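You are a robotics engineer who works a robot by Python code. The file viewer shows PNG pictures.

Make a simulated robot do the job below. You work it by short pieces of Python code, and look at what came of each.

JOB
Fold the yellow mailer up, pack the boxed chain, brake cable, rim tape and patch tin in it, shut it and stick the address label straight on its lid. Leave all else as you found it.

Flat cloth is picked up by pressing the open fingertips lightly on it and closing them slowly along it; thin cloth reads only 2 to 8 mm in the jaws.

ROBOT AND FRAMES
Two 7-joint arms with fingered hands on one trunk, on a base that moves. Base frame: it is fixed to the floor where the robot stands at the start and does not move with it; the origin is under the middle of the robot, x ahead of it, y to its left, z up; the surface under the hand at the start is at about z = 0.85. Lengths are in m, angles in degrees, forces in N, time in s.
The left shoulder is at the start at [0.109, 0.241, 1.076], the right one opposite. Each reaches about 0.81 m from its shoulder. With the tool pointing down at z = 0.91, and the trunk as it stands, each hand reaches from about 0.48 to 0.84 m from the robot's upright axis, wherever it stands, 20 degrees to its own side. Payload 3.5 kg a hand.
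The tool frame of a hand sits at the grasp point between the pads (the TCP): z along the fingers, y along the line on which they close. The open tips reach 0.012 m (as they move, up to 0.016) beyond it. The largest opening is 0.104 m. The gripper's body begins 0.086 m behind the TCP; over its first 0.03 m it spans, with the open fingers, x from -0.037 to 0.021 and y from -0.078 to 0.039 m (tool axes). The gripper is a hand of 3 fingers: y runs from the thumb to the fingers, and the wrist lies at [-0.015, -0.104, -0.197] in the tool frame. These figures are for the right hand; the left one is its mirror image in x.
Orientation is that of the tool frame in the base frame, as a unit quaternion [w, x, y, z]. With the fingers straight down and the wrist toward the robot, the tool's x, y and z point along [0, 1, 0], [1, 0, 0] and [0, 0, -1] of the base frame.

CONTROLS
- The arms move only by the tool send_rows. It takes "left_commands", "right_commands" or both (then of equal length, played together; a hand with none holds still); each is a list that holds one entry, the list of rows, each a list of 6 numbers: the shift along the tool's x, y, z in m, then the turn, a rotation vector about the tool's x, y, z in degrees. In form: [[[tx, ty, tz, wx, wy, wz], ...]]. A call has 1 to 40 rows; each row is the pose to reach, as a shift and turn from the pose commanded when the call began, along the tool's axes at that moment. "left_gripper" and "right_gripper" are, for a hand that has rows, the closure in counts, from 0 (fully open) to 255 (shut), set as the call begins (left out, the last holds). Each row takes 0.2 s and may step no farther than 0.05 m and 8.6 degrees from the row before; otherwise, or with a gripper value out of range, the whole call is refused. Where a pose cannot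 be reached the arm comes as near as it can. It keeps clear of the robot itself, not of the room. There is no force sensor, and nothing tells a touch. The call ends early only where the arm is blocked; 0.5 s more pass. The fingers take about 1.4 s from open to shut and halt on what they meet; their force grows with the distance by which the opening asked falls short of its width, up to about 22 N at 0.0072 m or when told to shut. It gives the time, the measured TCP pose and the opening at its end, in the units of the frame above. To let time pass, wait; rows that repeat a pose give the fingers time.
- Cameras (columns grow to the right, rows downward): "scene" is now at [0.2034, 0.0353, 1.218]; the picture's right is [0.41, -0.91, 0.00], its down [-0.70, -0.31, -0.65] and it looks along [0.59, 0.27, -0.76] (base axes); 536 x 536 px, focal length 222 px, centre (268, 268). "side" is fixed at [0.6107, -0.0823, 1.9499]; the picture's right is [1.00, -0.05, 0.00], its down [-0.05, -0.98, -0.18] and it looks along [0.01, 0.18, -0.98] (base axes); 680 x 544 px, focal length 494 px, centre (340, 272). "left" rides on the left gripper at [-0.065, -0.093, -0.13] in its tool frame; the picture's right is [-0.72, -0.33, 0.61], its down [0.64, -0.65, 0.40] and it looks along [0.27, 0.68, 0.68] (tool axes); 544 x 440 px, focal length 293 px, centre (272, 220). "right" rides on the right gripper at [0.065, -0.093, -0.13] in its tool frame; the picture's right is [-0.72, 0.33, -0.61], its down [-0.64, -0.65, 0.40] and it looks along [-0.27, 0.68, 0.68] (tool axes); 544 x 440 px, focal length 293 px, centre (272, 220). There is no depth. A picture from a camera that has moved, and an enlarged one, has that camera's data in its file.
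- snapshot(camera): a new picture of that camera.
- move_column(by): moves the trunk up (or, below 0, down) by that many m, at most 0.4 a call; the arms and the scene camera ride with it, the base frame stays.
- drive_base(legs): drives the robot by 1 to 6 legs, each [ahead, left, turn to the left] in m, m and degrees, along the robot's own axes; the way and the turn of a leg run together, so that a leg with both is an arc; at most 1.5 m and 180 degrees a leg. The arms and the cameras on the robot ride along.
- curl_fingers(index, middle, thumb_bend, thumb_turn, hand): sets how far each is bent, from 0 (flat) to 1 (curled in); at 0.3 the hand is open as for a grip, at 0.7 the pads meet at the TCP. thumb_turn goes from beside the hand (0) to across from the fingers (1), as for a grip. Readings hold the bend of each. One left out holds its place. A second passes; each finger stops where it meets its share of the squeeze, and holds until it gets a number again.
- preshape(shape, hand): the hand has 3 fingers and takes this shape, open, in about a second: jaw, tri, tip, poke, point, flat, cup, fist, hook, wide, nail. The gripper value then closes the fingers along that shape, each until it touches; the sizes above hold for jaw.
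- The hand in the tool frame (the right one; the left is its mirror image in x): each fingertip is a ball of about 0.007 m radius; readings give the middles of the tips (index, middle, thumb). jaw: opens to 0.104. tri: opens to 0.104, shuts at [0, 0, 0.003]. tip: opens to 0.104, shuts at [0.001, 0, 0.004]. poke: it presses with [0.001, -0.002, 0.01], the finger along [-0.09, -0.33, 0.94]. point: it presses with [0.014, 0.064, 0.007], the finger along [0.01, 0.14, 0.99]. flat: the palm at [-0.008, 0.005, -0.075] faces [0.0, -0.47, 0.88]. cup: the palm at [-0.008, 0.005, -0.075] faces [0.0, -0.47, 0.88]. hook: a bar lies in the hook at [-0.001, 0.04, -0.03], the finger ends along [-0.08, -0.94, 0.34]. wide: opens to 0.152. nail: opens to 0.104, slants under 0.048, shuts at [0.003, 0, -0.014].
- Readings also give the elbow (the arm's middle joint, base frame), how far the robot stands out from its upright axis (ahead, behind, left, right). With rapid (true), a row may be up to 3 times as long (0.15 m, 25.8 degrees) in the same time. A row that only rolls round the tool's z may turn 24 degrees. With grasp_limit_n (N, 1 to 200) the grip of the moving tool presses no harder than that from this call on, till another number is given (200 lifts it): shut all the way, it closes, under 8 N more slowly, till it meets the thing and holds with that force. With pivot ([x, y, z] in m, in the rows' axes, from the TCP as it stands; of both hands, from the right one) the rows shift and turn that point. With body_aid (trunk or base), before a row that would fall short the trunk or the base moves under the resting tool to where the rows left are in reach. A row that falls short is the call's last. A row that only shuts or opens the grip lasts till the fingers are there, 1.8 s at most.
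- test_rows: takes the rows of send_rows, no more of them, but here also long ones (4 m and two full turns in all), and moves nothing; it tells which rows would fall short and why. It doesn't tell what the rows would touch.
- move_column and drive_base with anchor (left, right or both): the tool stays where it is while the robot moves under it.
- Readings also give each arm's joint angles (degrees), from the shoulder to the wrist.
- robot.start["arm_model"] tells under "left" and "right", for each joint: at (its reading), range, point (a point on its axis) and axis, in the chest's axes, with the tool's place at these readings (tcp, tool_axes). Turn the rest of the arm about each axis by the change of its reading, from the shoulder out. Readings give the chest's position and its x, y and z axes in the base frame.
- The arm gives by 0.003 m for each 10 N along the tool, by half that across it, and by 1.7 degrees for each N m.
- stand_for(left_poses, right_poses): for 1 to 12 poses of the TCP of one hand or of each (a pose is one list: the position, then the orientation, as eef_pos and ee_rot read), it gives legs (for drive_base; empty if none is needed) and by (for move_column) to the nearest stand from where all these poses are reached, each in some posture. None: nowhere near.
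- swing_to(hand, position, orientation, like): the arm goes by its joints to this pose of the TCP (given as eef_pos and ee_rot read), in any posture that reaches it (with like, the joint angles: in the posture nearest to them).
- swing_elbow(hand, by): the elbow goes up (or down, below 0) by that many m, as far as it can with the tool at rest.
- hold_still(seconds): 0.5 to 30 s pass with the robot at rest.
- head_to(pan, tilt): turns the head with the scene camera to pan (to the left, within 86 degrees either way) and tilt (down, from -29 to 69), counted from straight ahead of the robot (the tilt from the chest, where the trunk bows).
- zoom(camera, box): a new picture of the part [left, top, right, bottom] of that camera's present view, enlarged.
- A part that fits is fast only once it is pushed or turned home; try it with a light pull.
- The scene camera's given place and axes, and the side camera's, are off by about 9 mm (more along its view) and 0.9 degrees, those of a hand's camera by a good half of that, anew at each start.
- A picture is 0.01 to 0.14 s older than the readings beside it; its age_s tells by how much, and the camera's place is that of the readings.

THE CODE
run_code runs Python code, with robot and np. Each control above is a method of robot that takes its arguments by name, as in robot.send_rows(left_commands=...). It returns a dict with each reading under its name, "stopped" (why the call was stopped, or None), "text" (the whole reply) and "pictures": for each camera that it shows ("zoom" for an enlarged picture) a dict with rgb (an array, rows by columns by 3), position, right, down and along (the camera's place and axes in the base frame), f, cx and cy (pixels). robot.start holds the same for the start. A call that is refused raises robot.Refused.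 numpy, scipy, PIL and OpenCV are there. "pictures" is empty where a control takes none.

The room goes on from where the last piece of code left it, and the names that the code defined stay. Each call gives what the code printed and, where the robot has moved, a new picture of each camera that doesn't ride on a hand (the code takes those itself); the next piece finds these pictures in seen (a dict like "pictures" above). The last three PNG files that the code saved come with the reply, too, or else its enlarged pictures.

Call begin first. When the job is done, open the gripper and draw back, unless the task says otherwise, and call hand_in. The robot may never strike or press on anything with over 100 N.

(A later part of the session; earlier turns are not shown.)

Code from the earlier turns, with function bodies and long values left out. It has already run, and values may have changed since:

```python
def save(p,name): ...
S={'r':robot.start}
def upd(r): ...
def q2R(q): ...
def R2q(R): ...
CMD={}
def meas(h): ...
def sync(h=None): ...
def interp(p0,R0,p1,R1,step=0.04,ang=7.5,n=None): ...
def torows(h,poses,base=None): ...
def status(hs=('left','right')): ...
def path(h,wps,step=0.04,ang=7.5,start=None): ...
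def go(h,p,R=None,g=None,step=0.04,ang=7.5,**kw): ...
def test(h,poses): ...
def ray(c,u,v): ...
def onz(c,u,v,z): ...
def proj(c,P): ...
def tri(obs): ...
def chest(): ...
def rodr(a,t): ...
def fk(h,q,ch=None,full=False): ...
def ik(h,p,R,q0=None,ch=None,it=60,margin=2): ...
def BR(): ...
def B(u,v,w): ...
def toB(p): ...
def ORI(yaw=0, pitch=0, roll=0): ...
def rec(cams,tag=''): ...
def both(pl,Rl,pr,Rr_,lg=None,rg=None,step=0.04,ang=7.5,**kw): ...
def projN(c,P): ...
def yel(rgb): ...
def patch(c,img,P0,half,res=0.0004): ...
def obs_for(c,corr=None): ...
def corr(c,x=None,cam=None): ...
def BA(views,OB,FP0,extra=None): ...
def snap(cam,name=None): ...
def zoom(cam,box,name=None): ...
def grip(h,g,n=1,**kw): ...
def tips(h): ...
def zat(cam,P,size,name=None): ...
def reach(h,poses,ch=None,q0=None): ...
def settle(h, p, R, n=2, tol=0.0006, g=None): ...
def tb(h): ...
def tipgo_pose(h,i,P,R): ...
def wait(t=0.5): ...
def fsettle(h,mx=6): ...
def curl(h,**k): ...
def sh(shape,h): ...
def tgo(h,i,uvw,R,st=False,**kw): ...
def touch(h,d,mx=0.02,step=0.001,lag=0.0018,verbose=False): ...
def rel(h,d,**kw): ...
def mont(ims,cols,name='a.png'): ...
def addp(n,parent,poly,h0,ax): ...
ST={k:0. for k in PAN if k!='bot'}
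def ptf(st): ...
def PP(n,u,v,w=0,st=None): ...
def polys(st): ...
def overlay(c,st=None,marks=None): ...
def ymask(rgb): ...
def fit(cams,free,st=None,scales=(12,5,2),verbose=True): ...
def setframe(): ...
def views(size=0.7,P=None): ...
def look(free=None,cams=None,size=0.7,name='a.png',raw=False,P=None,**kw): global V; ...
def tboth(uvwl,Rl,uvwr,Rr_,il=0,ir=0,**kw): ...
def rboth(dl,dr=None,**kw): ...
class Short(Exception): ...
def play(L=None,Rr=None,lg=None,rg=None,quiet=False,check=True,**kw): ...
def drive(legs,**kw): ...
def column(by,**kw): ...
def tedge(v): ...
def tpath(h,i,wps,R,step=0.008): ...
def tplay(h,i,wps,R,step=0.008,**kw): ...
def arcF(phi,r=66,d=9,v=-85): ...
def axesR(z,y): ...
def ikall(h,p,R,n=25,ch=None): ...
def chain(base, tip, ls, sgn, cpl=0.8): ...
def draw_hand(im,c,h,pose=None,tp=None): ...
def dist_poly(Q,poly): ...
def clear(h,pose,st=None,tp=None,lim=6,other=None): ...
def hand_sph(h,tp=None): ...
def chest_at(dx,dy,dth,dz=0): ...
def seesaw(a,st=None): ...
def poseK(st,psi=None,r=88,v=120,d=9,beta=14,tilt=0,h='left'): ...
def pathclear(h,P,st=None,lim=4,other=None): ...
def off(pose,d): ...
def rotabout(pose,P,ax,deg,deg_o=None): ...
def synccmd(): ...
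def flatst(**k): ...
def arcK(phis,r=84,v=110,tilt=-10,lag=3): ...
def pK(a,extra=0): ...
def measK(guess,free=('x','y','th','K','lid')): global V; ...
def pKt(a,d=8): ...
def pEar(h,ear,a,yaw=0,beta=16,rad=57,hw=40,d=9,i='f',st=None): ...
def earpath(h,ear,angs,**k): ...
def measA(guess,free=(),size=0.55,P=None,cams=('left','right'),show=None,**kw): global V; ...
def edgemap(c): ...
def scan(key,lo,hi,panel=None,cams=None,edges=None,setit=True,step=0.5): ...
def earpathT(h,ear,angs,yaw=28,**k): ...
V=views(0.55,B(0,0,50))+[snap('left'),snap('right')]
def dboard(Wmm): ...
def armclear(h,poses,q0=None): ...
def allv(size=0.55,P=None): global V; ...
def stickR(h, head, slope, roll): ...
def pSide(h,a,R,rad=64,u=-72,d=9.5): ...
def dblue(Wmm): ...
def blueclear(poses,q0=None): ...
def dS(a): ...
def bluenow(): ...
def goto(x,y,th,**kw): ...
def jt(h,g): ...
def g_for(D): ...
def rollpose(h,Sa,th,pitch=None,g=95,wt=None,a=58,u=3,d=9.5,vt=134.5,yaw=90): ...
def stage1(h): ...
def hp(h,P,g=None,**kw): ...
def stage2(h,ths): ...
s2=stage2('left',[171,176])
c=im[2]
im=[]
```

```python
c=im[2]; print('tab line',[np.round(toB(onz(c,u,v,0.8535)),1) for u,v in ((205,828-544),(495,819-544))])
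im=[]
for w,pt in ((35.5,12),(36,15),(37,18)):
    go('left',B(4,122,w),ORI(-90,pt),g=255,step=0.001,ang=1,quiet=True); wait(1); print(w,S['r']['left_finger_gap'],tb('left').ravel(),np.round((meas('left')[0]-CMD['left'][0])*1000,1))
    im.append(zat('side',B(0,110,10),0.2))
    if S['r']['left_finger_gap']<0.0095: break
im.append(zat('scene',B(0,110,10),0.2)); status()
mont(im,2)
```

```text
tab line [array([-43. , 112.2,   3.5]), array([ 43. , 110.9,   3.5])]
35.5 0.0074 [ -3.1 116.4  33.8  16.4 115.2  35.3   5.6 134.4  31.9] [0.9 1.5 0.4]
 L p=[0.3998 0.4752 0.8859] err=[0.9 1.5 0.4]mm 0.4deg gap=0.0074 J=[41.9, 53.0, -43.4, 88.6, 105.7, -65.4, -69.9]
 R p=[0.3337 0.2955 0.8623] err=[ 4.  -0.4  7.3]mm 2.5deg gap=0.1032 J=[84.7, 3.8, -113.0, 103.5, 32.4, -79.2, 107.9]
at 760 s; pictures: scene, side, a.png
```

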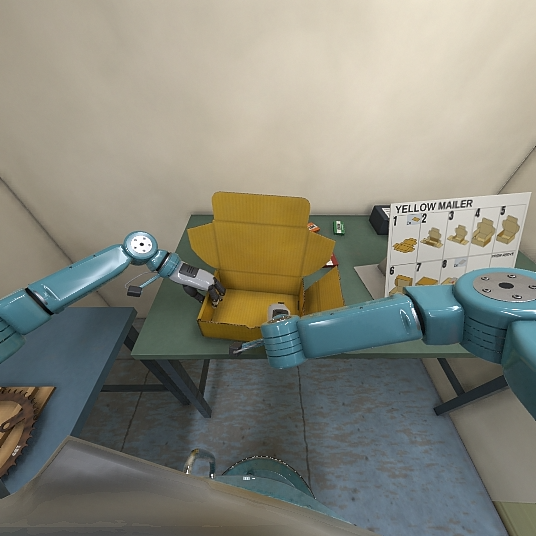

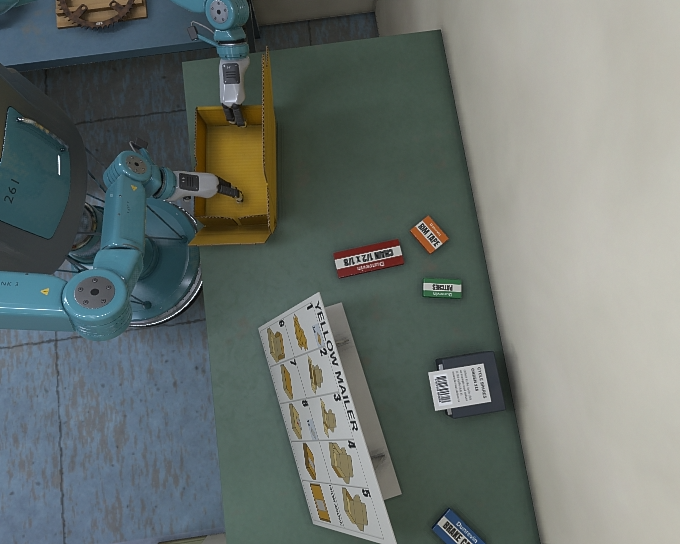

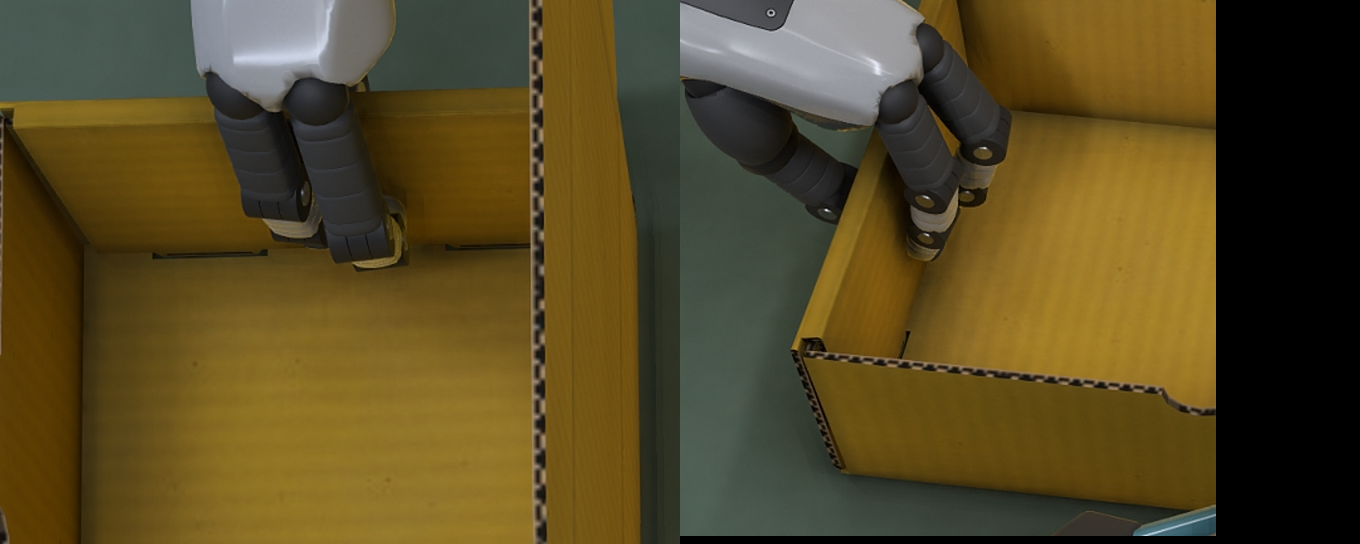

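```python
im=[]
for w,pt in ((34,8),(32,3),(30.5,-1)):
    go('left',B(4,123,w),ORI(-90,pt),g=255,step=0.001,ang=1,quiet=True); print(w,S['r']['left_finger_gap'],tb('left').ravel(),np.round((meas('left')[0]-CMD['left'][0])*1000,1))
im.append(zat('side',B(0,110,10),0.2)); wait(12)
grip('left',225,3); fsettle('left'); im.append(zat('side',B(0,110,10),0.2)); print(S['r']['left_finger_gap'])
grip('left',190,3); fsettle('left'); wait(2); im.append(zat('side',B(0,110,10),0.2))
im.append(zat('scene',B(0,110,10),0.2)); status()
mont(im,2)
```

```text
34 0.007 [ -3.3 115.3  31.6  16.3 114.   32.9   5.  132.1  30.9] [ 0.8 -0.8  0.2]
32 0.007 [ -2.2 116.2  28.   15.3 114.9  29.8   4.9 133.5  29.4] [-0.2  0.  -0.2]
30.5 0.007 [ -1.5 117.4  28.3  16.  116.   30.1   6.2 136.3  30.7] [0.5 0.9 2.1]
0.0123
 L p=[0.398  0.4752 0.8813] err=[-0.9  0.5  0.8]mm 0.2deg gap=0.0271 J=[48.4, 51.5, -49.9, 92.8, 91.9, -69.2, -56.6]
 R p=[0.3342 0.2958 0.8634] err=[ 4.5 -0.1  8.4]mm 2.3deg gap=0.097 J=[84.7, 3.8, -113.0, 103.2, 32.7, -78.9, 107.6]
at 782 s; pictures: scene, side, a.png
```

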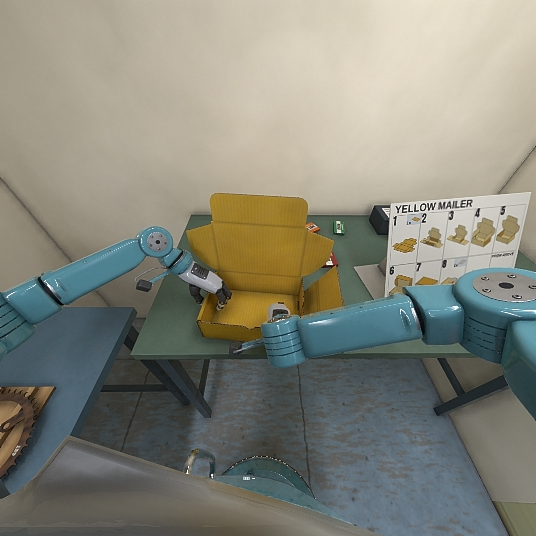

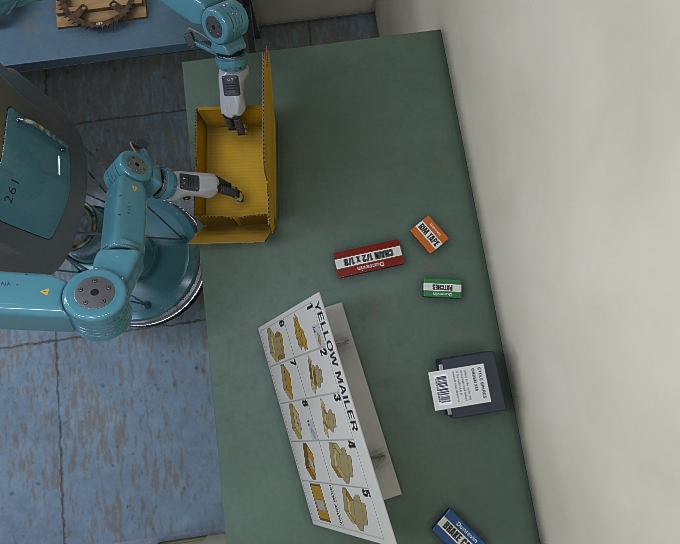

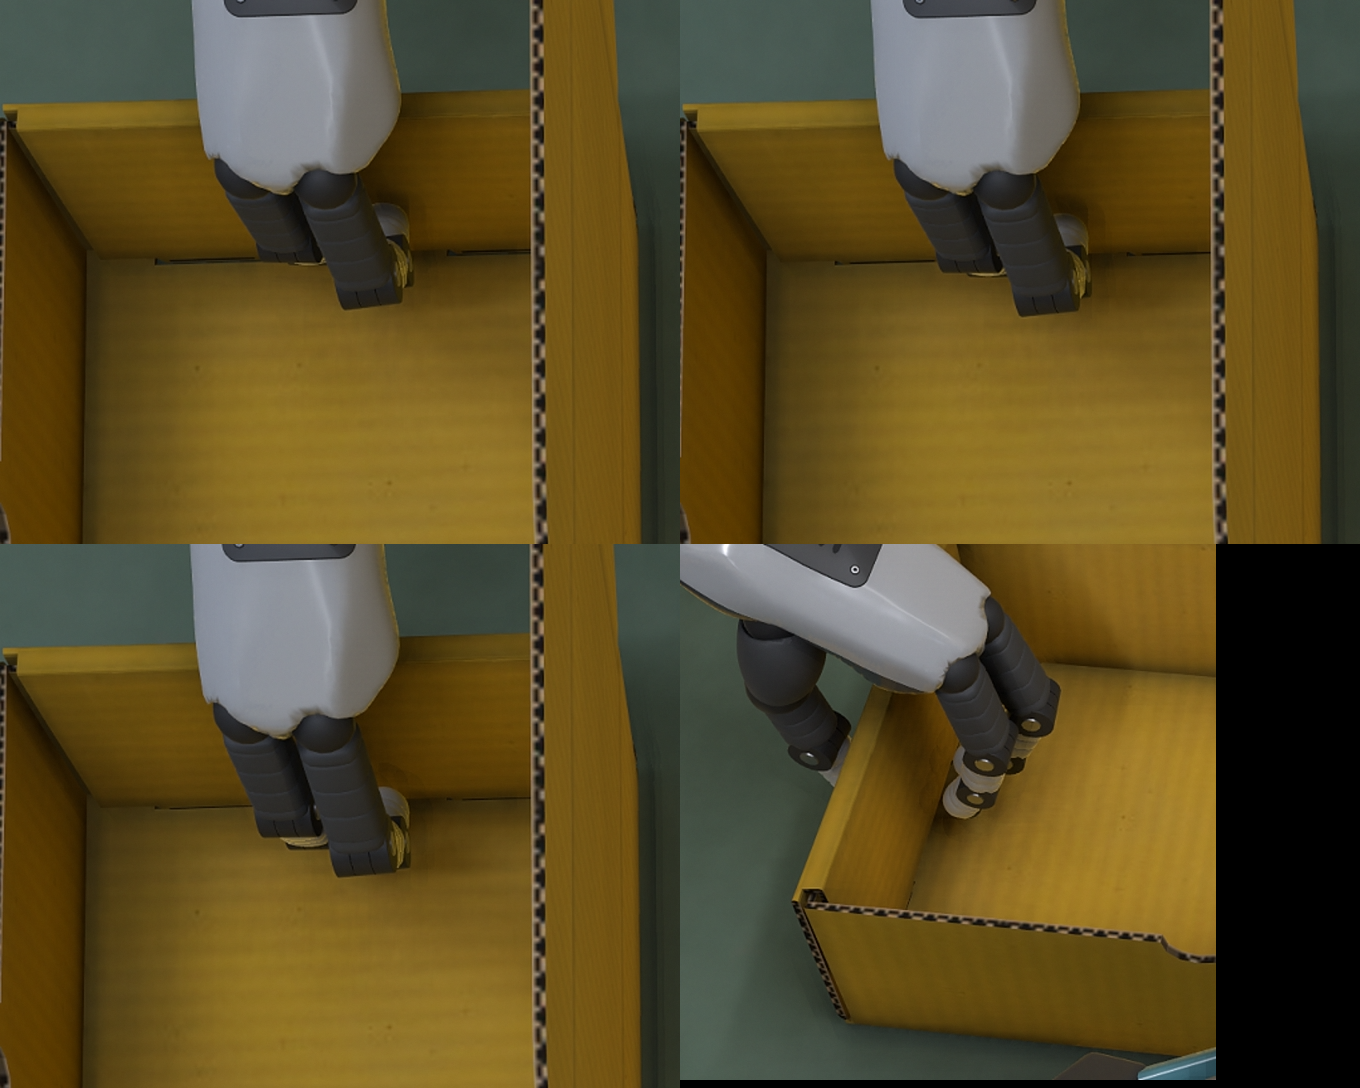

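```python
ST.update(SL=90,spL=90,IL=90,eKL=90,eFL=90)
grip('left',150,2); rel('left',(0,0,110),step=0.02,quiet=True)
rel('right',(-5,0,25),step=0.006,quiet=True); rel('right',(0,0,110),quiet=True)
both(B(-50,130,190),ORI(-20),B(-70,-200,240),ORI(60))
grip('left',0,1); grip('right',95,1)
goto(-0.09,0.30,6,anchor='both'); synccmd(); upd(robot.head_to(pan=0,tilt=45)); status(); print(S['r']['left_elbow'],S['r']['right_elbow'])
allv(0.5); ST.update(fit(V,['x','y','th','K','SR'])); setframe(); scan('F',80,100,cams=V[:2]); scan('eFR',75,105); scan('eKR',75,105)
P1=stage1('right')
A=path('right',[off(P1[0],(-10,-25,70)),P1[0]],step=0.02,ang=6); print(pathclear('right',A,lim=6),test('right',A)[:150],armclear('right',A+P1))
mont([overlay(v) for v in V[:2]]+[V[2],V[3]],2)
```

```text
L p=[0.3467 0.4817 1.0395] err=[ 1.8 -0.1 -0.5]mm 0.4deg gap=0.0428 J=[55.4, 67.0, -43.3, 140.4, 56.8, -83.7, 51.9]
 R p=[0.3236 0.1512 1.0893] err=[-0.6 -0.6 -0.7]mm 0.3deg gap=0.0971 J=[105.7, 47.4, -91.0, 116.1, 98.2, -55.3, 1.0]
base [-0.0893, 0.3042, 6.0] None stands [0.529, 0.24, 0.504, 0.577]
left cmd-meas [ 0.2  0.3 -0.6]
right cmd-meas [-0.1  0.1  0.2]
 L p=[0.3445 0.4819 1.041 ] err=[-0.4 -0.3  0.6]mm 0.1deg gap=0.0977 J=[65.3, 43.3, -52.8, 126.8, 53.9, -88.3, 42.5]
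 R p=[0.324  0.1511 1.0894] err=[ 0.1  0.  -0.1]mm 0.1deg gap=0.0682 J=[108.0, 69.9, -91.5, 130.1, 94.5, -57.9, 7.9]
[0.1287, 0.7576, 1.129] [0.1489, -0.1892, 1.2572]
{'x': 396.1, 'y': 353.2, 'th': -1.6, 'K': 87.3, 'SR': 61.9} inl 0.63
F = 89.5 per cam [(89.0, 0.18), (89.5, 0.2)]
eFR = 88.5 per cam [(88.5, 0.18), (90.0, 0.14), (98.5, 0.06), (89.0, 0.1)]
eKR = 88.5 per cam [(88.5, 0.15), (97.5, 0.18), (88.5, 0.11), (87.5, 0.1)]
{'idx2-IR': 3.6, 'idx3-IR': 3.6, 'mid2-IR': 2.3, 'mid3-IR': 2.3} every row is in reach
right fingertips at the last pose, as now bent (base frame): [[0.386, 0.143, 0.972], [0.402, 0.14, 0.972], [0.379, 0.079, 0.923] ('board', 88, 'arm over table', 140)
at 804 s; pictures: scene, side, a.png
```

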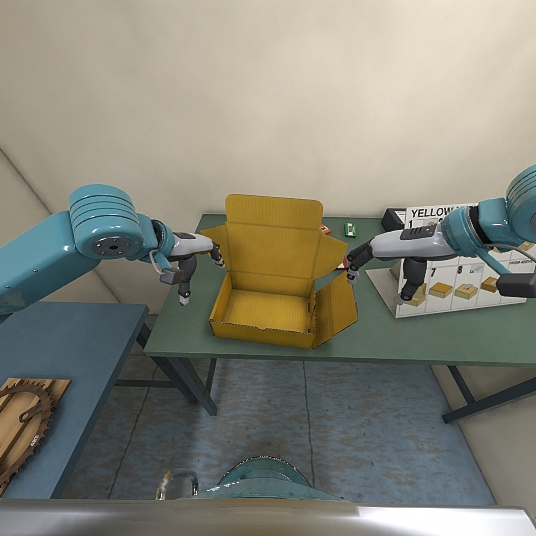

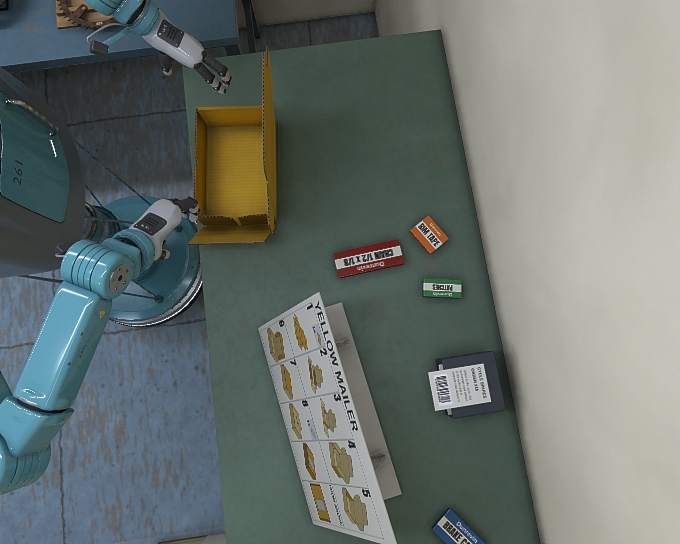

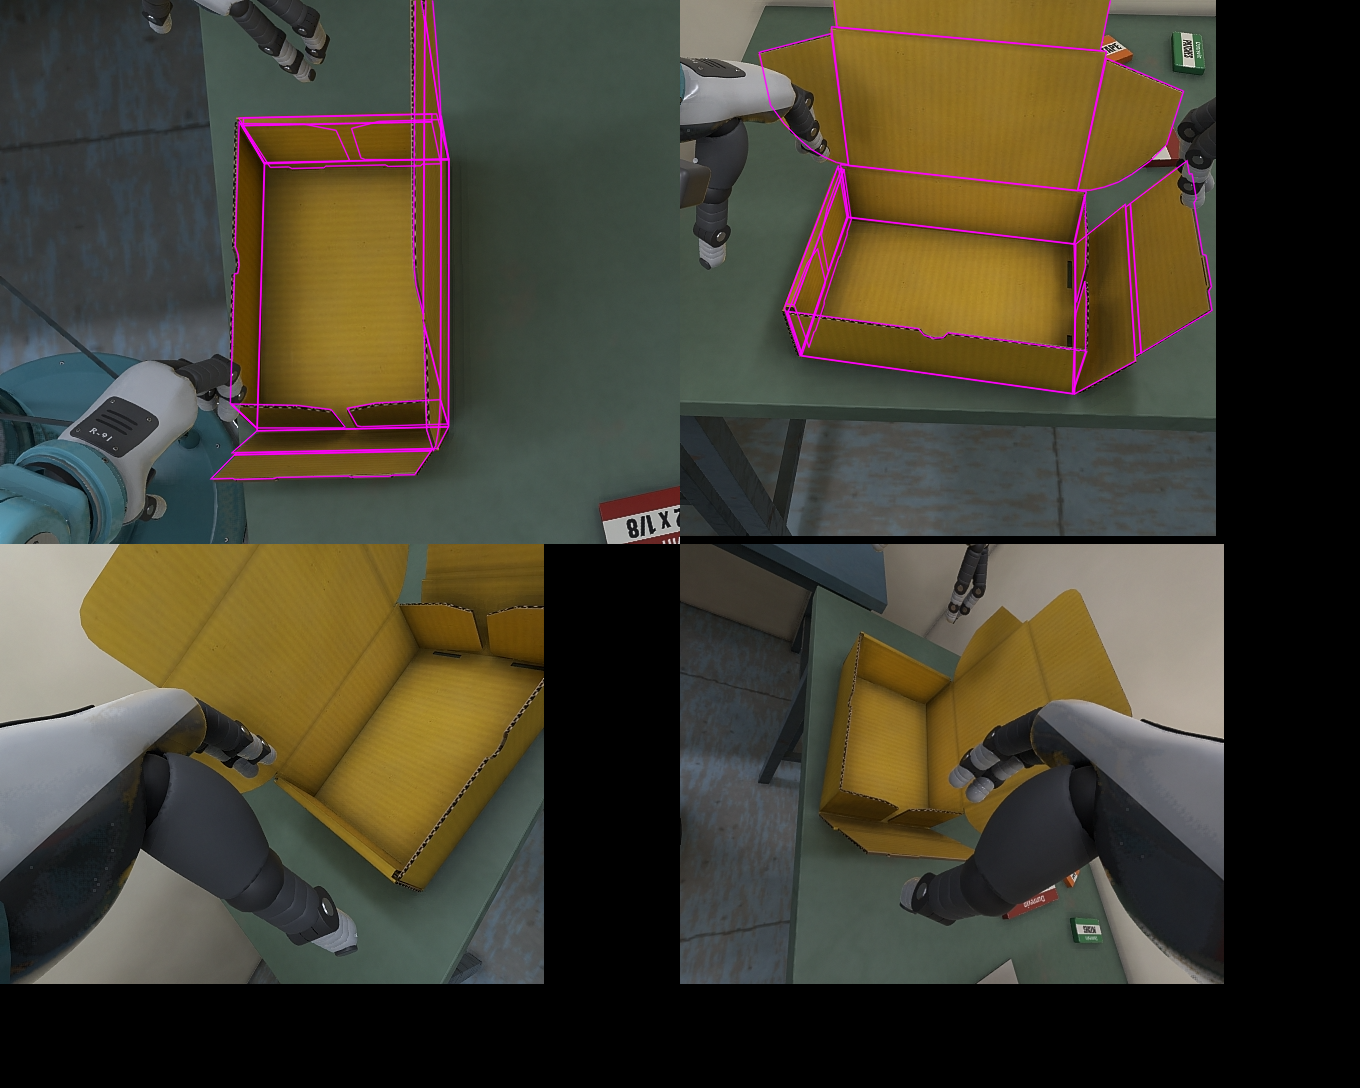

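```python
import inspect
print(ST); status()
print(len(A),len(P1))
for p in [A[0],A[-1]]+list(P1): print(toB(p[0]).round(1) if hasattr(p[0],'shape') else p)
```

```text
{'F': 89.5, 'K': 87.34959928468848, 'lid': -0.768988922586567, 'tuck': 0.0, 'eFL': 90, 'eKL': 90, 'SL': 90, 'spL': 90, 'IL': 90, 'dL': 1.4390134509055785, 'eFR': 88.5, 'eKR': 88.5, 'SR': 61.9349080910531, 'spR': 0.0, 'IR': 0.0, 'dR': 0.0, 'x': 396.10221535843584, 'y': 353.21564792103237, 'th': -1.5742511979309866, 'pit': 0, 'rol': -0.16242143731731523, 'z': 852}
 L p=[0.3445 0.4819 1.041 ] err=[-0.4 -0.3  0.6]mm 0.1deg gap=0.0977 J=[65.3, 43.3, -52.8, 126.8, 53.9, -88.3, 42.5]
 R p=[0.324  0.1511 1.0894] err=[ 0.1  0.  -0.1]mm 0.1deg gap=0.0682 J=[108.0, 69.9, -91.5, 130.1, 94.5, -57.9, 7.9]
11 10
[ -59.3 -213.4  229.7]
[  -5.3 -244.8  100.4]
[  -5.3 -244.8  100.4]
[  -5.3 -234.2  106.2]
[  -4.8 -213.6  117.7]
[  -3.7 -184.3  127.6]
[  -2.6 -153.7  130.5]
[  -1.4 -137.6  127.9]
[  -0.1 -123.5  121.3]
[   0.5 -111.9  111. ]
[   0.5 -103.3   98.1]
[  0.5 -98.5  83.4]
at 804 s; pictures: none, as the robot has not moved
```

```python
go('left',B(-66,55,130),ORI(0))
go('left',B(-66,55,22),ORI(0),step=0.02)
print(tb('left'))
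allv(); mont([overlay(v) for v in V],2,'a.png')
```

```text
L p=[0.332  0.4087 0.9812] err=[ 0.4 -1.3  1.2]mm 0.2deg gap=0.0977 J=[60.7, 26.2, -65.2, 126.1, 29.8, -103.1, 68.5]
 L p=[0.3312 0.4111 0.8711] err=[-0.4  1.1 -0.9]mm 0.2deg gap=0.0977 J=[50.4, 28.6, -73.7, 117.5, 16.3, -87.3, 69.5]
[[  -9.6   50.    17.6]
 [  -7.7   67.1   16.9]
 [-126.    55.9   20.8]]
at 809 s; pictures: scene, side, a.png
```

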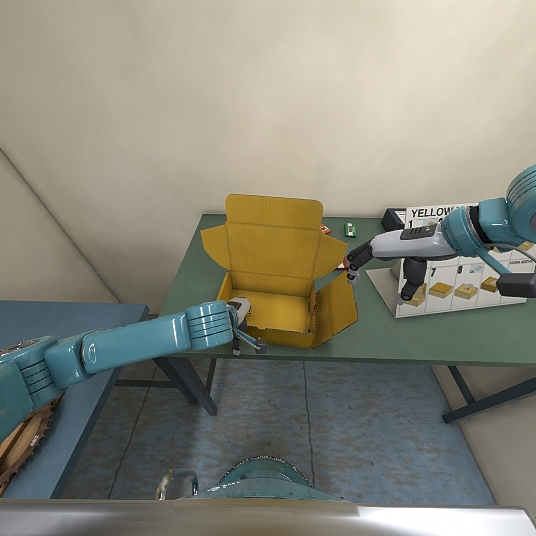

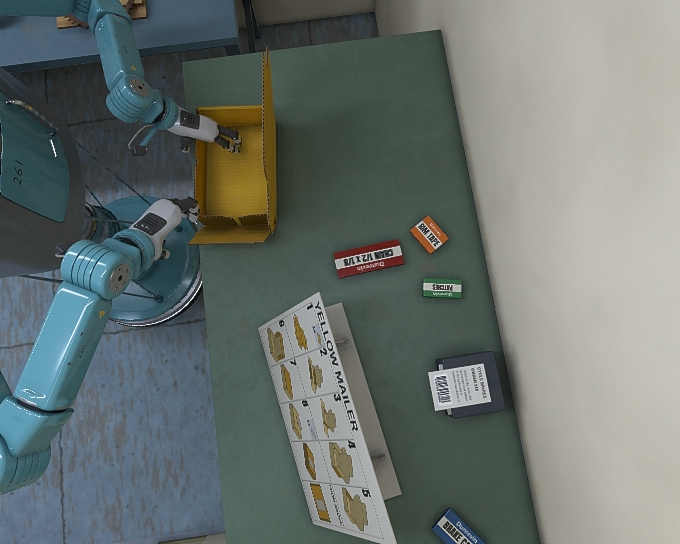

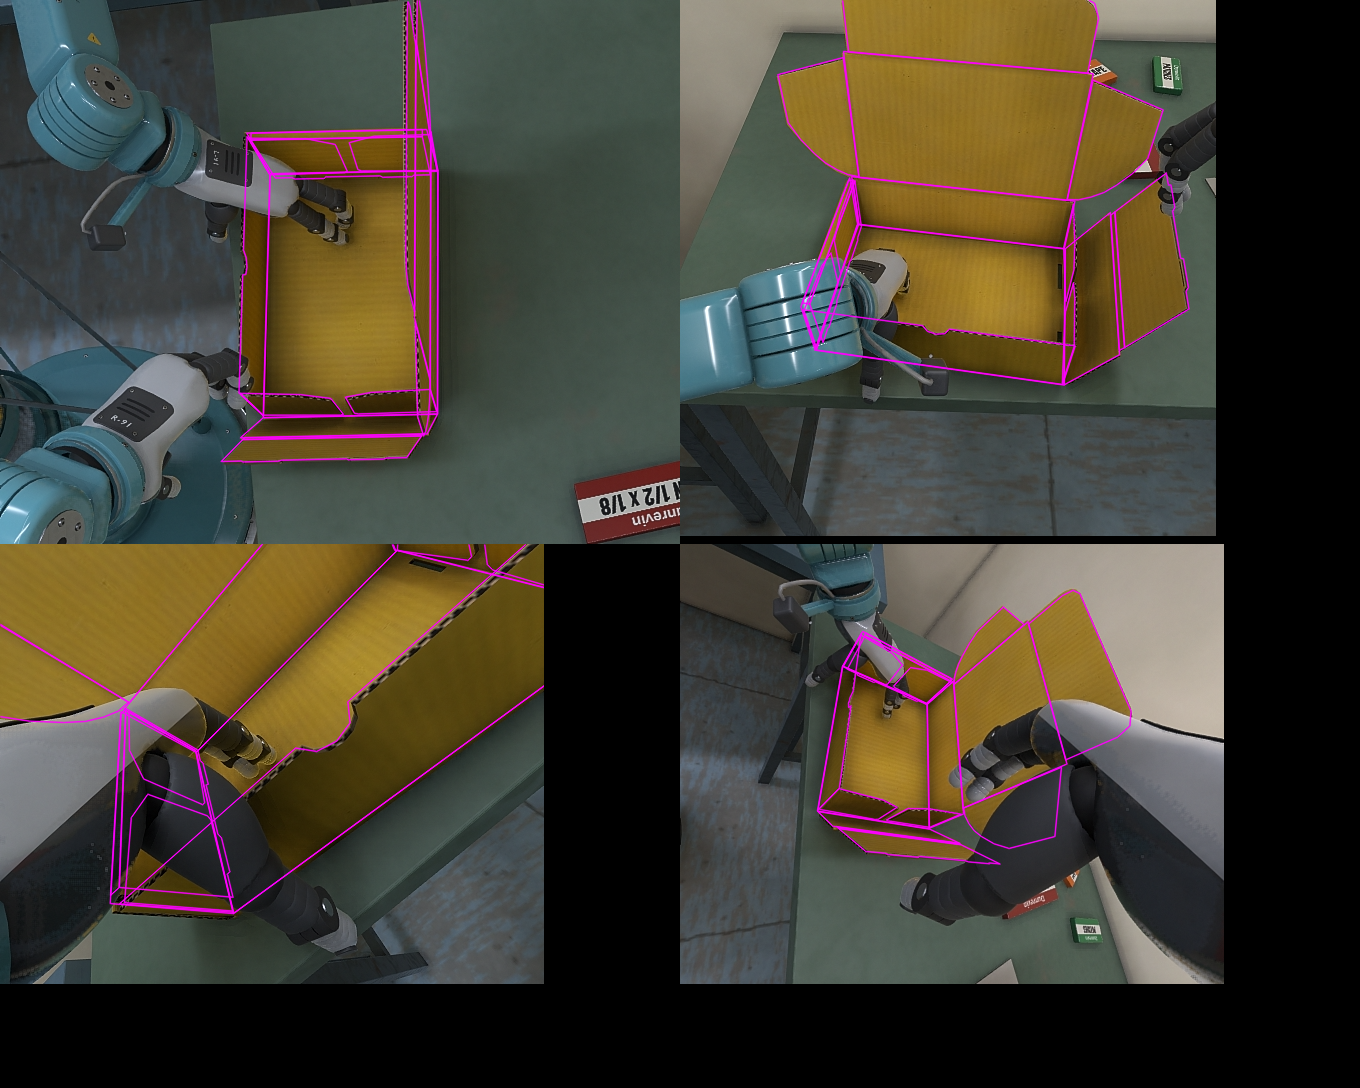

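```python
go('left',B(-66,55,16),ORI(0),step=0.003)
go('left',B(-66,55,5),ORI(0),step=0.003)
print(tb('left'))
# slightly safer approach: shift last approach poses outward 4 mm
A2=[off(p,(B(0,-4,0)-B(0,0,0))) for p in A] if False else A
for p in A: print(toB(p[0]).round(0), clear('right',p))
```

```text
L p=[0.3314 0.4095 0.8659] err=[-0.2 -0.5 -0.1]mm 0.2deg gap=0.0977 J=[49.9, 28.6, -74.1, 116.9, 15.6, -86.4, 69.6]
 L p=[0.3328 0.4085 0.8634] err=[ 1.2 -1.5  8.4]mm 1.6deg gap=0.0963 J=[49.0, 28.6, -74.6, 116.6, 12.9, -85.4, 70.4]
[[  -7.8   47.6   11.7]
 [  -6.    66.1   11.6]
 [-124.3   53.2   11.2]]
[ -59. -213.  230.] {}
[ -52. -223.  220.] {}
[ -45. -232.  210.] {}
[ -37. -242.  200.] {}
[ -30. -251.  190.] {}
[ -23. -260.  180.] {}
[ -15. -270.  170.] {}
[ -13. -264.  153.] {}
[ -10. -257.  135.] {}
[  -8. -251.  118.] {}
[  -5. -245.  100.] {'idx2-IR': 3.6, 'idx3-IR': 3.6, 'mid2-IR': 2.3, 'mid3-IR': 2.3}
at 813 s; pictures: scene, side
```

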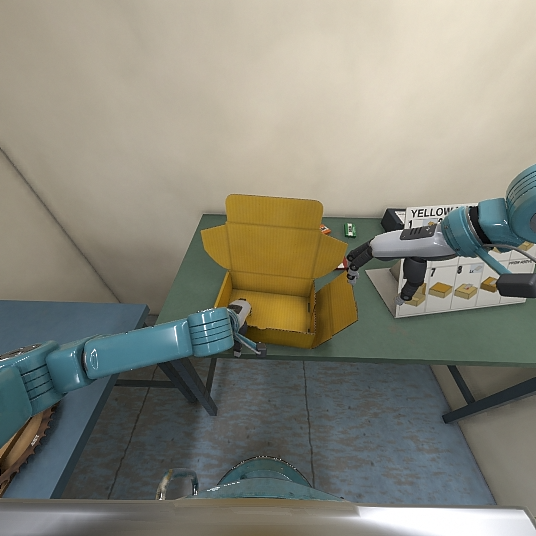

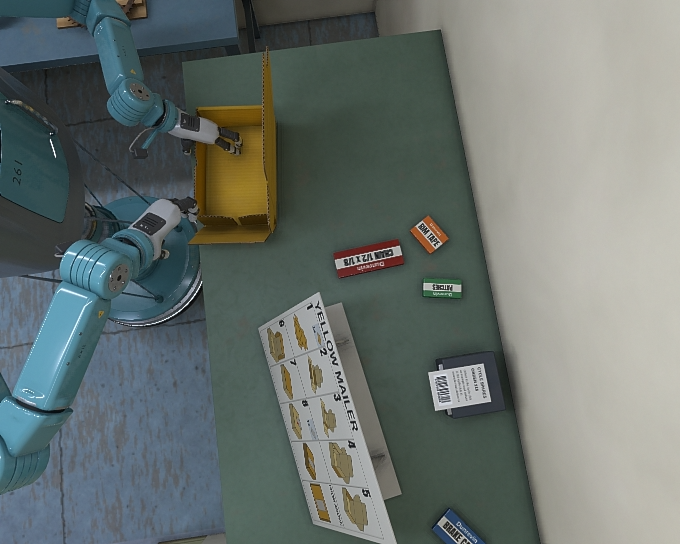

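```python
hp('right',A,g=95)
hp('right',path('right',P1[1:6],step=.006,ang=3))
ST.update(SR=90,spR=15,IR=15)
allv(); mont([overlay(v) for v in V],2,'a.png')
```

```text
R p=[0.3856 0.1088 0.9516] err=[1.5 0.2 1.2]mm 0.2deg gap=0.0682 J=[41.3, 67.5, -55.4, 91.7, 154.4, -49.5, -98.9]
 R p=[0.3916 0.2153 0.9799] err=[ 0.7 -0.4  2. ]mm 0.2deg gap=0.0664 J=[54.9, 55.0, -60.0, 97.5, 128.5, -45.7, -70.8]
at 823 s; pictures: scene, side, a.png
```

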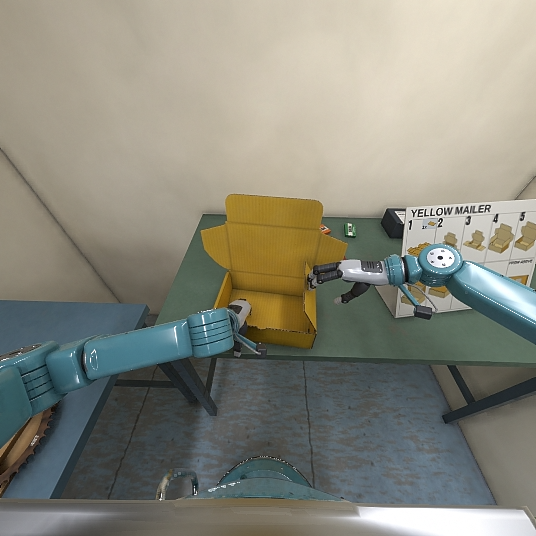

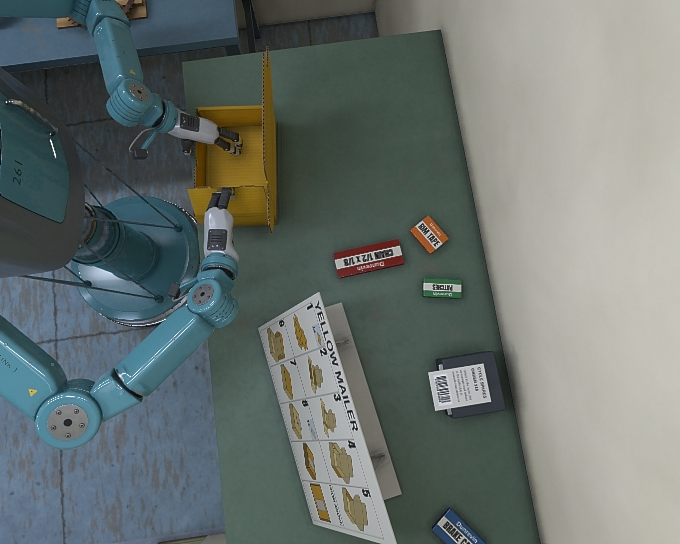

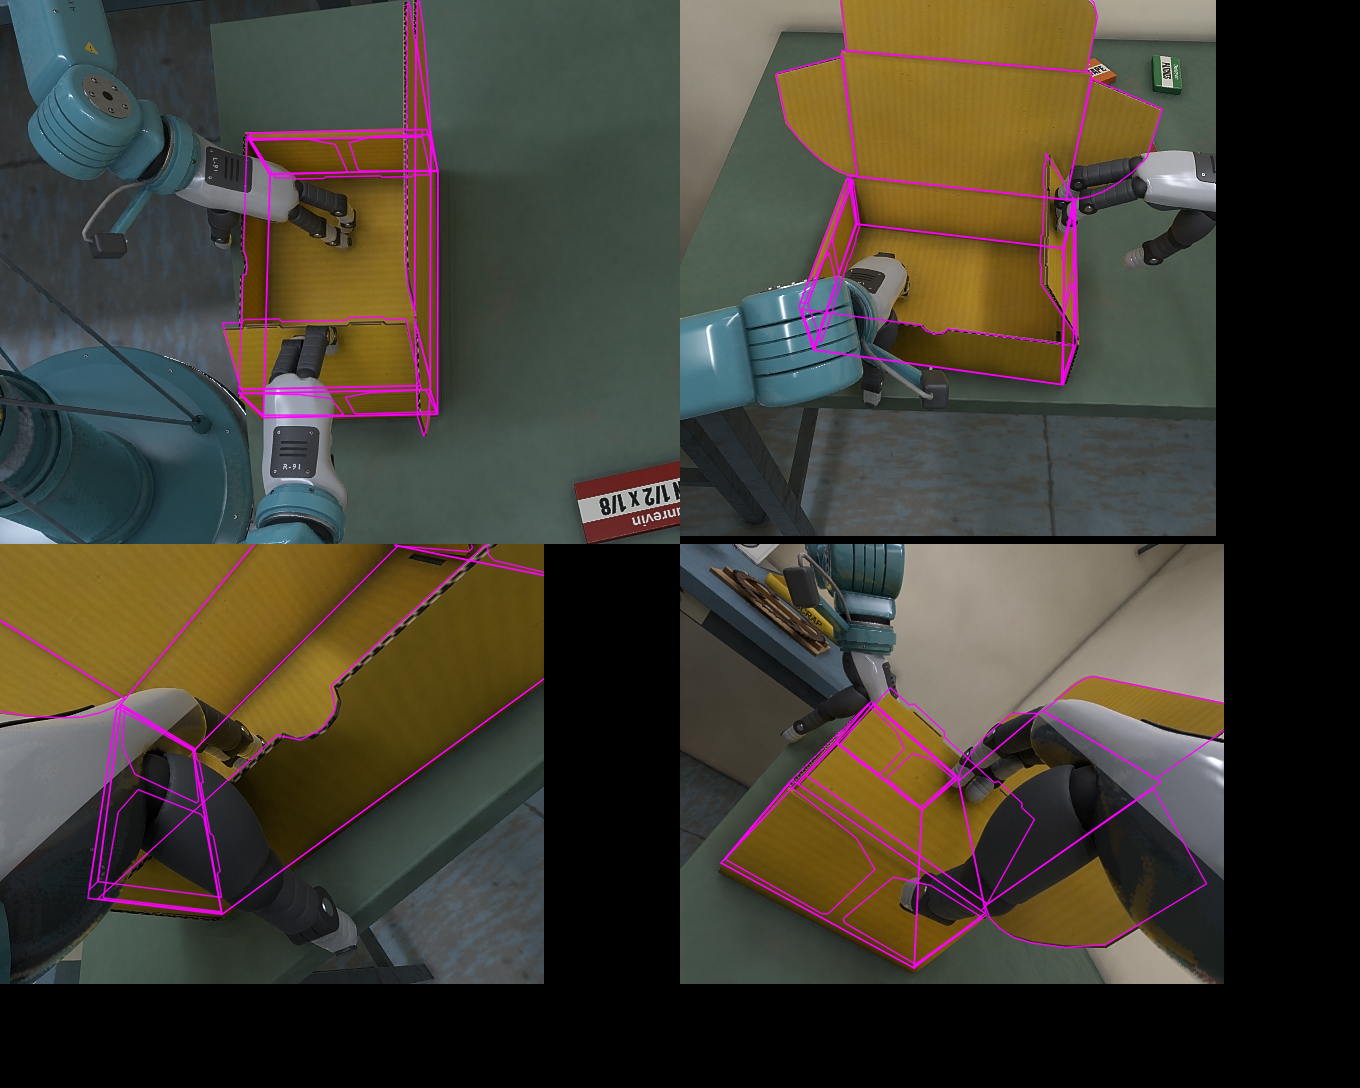

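```python
hp('right',path('right',P1[6:],step=.006,ang=3))
ST.update(SR=90,spR=45,IR=45)
allv(); mont([overlay(v) for v in V],2,'a.png')
```

```text
R p=[0.3958 0.2543 0.936 ] err=[ 1.9 -0.4  2.6]mm 0.3deg gap=0.0673 J=[58.3, 46.5, -67.0, 91.7, 121.0, -45.0, -68.6]
at 828 s; pictures: scene, side, a.png
```

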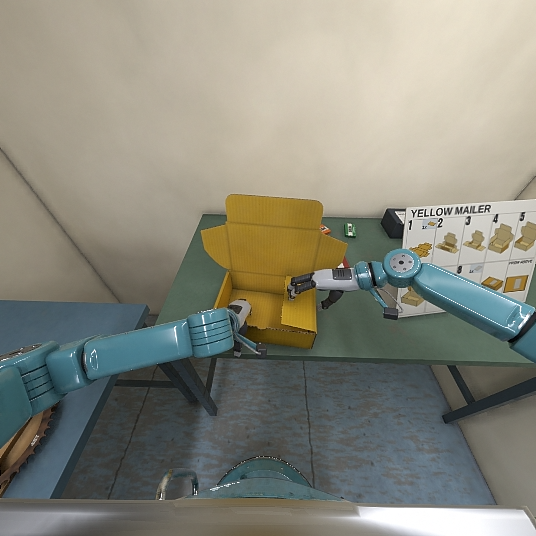

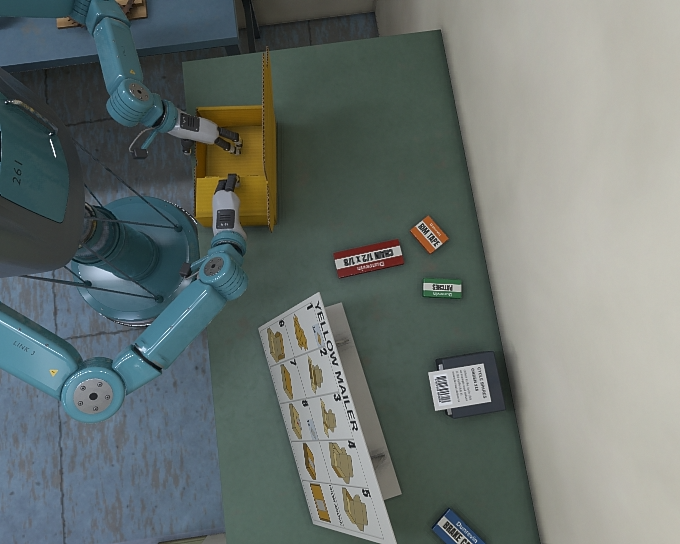

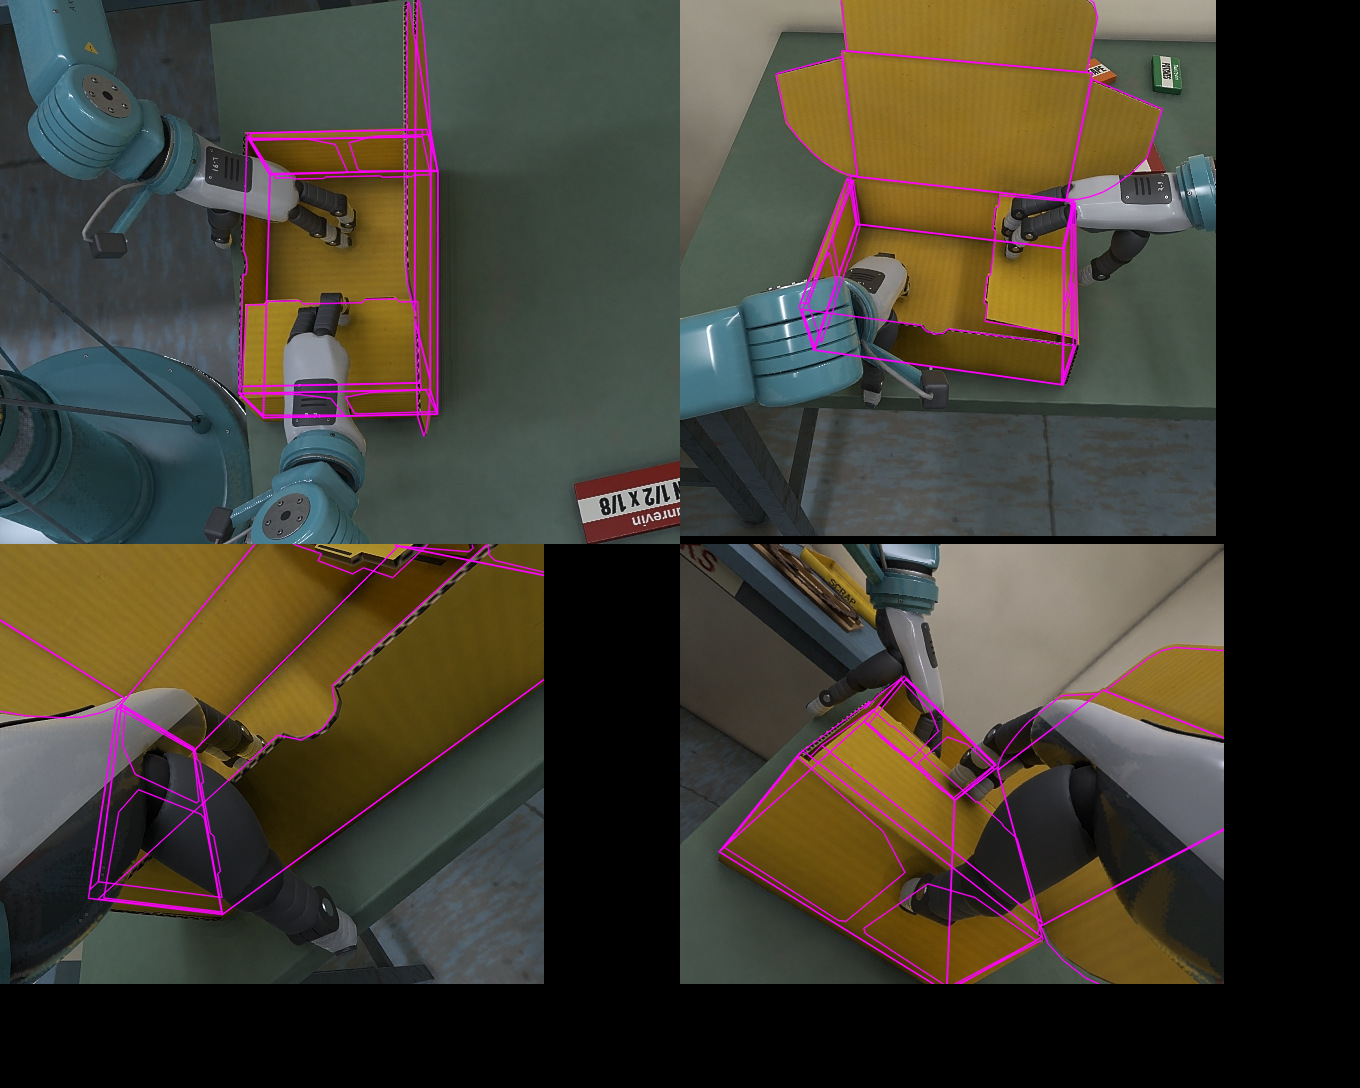

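```python
s2=stage2('right',range(97,140,7)); ST.update(s2)
allv(); mont([overlay(v) for v in V],2,'a.png')
```

```text
97 95 [  -6.2  -65.3   88.3    0.9 -133.2   58.6] [-0.2 -0.6  1.1]
104 95 [  -5.5  -63.9   80.8    1.5 -133.1   52.9] [ 0.5 -0.1  0.4]
111 98 [  -4.4  -61.9   75.2    1.5 -135.9   48.1] [ 0.6 -0.7  0.7]
118 104 [  -4.9  -65.3   67.7    0.5 -132.7   45.2] [ 0.5 -0.2  0.9]
125 113 [  -4.8  -65.    61.4    2.7 -133.1   38.7] [1.  0.7 0.4]
132 124 [  -5.   -70.4   55.     1.  -132.6   36.8] [ 0.5 -0.3  1.8]
139 136 [  -6.4  -75.6   48.5    0.4 -134.2   33.4] [-0.3 -1.7  1.2]
at 836 s; pictures: scene, side, a.png
```

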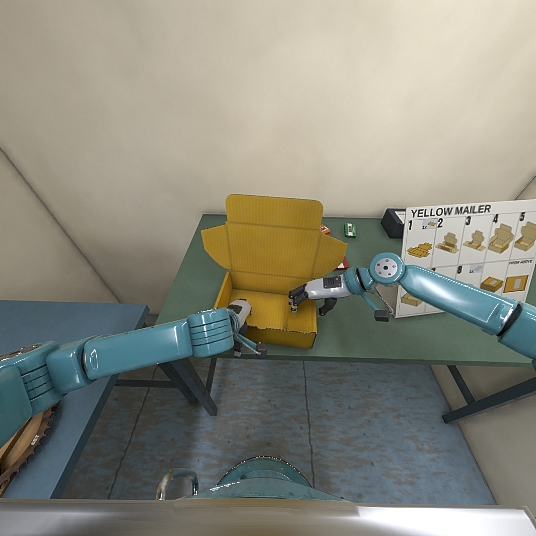

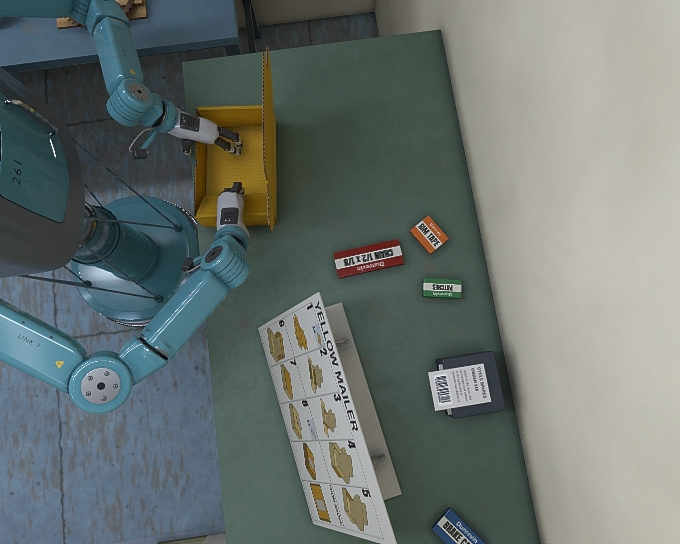

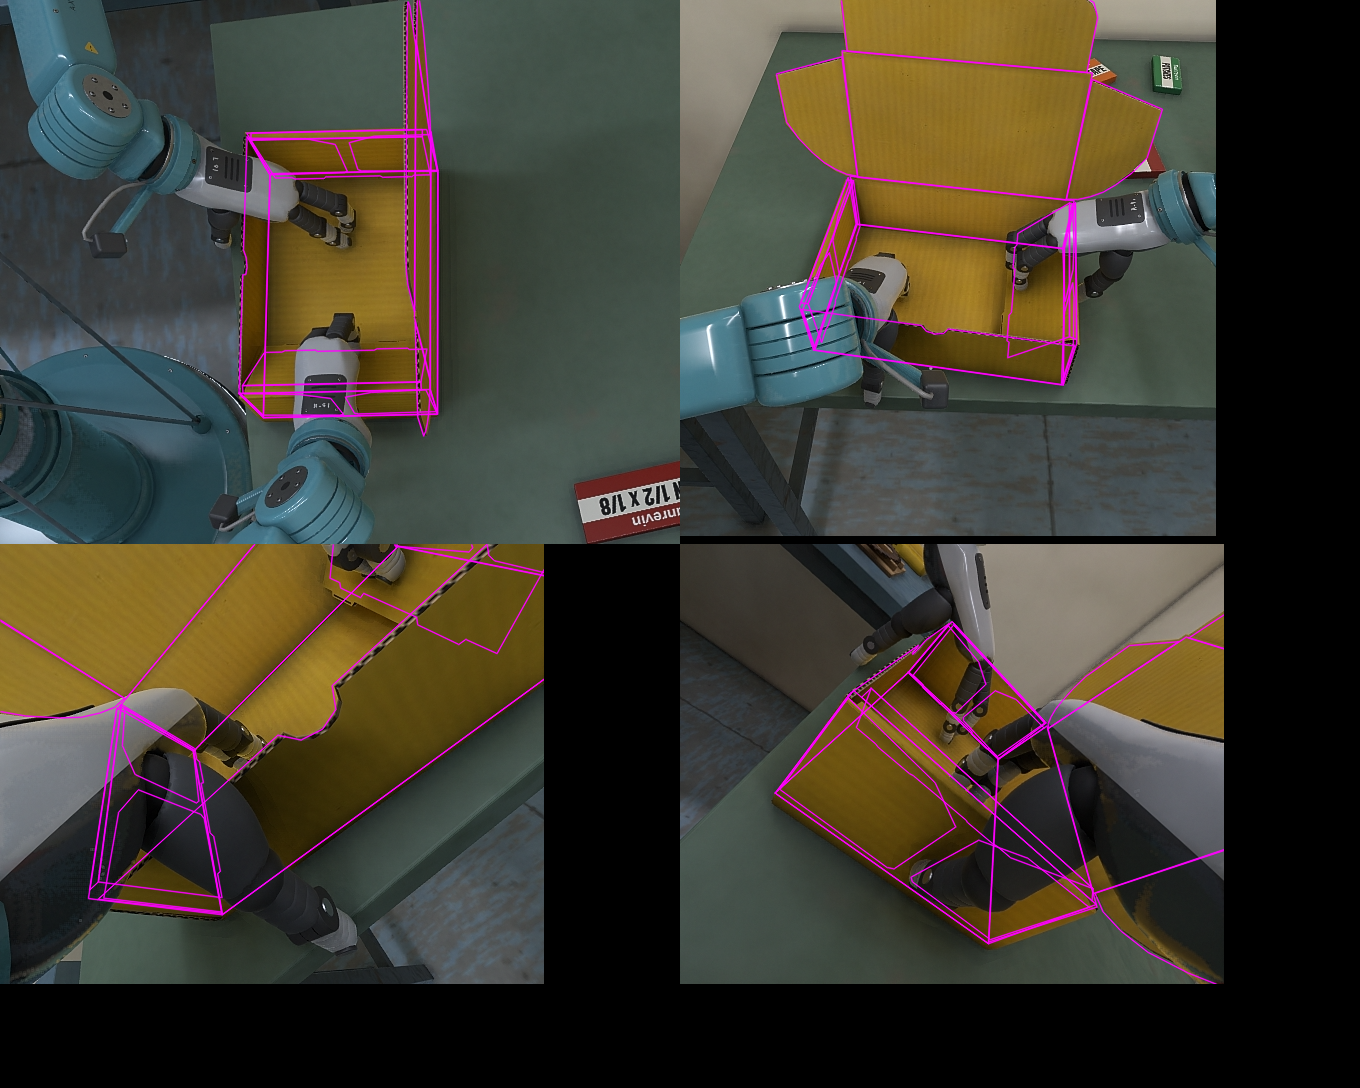

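```python
s2=stage2('right',[146,153,160,166]); ST.update(s2); status()
print(toB(CMD['right'][0]))
allv(); mont([v['rgb'] for v in V],2,'a.png')
```

```text
146 149 [  -4.8  -78.5   42.5    1.1 -132.5   31.8] [ 0.7 -0.8  1.3]
153 164 [  -3.8  -86.8   39.     1.5 -132.7   31.9] [ 0.8 -1.7  2.1]
160 179 [  -4.1  -96.4   33.6    1.8 -131.6   29.2] [ 1.  -2.4  0.8]
166 192 [  -4.2  -94.9   32.6    2.1 -131.9   29.5] [1.3 0.1 2.7]
 L p=[0.3334 0.4096 0.8628] err=[ 1.8 -0.4  7.8]mm 1.7deg gap=0.0968 J=[48.9, 28.6, -74.8, 116.5, 12.5, -85.2, 70.5]
 R p=[0.3948 0.2387 0.8837] err=[1.3 0.1 2.7]mm 0.2deg gap=0.0262 J=[67.4, 43.3, -80.2, 90.6, 102.8, -46.4, -51.3]
[   0.5    -114.5996   31.005 ]
at 842 s; pictures: scene, side, a.png
```

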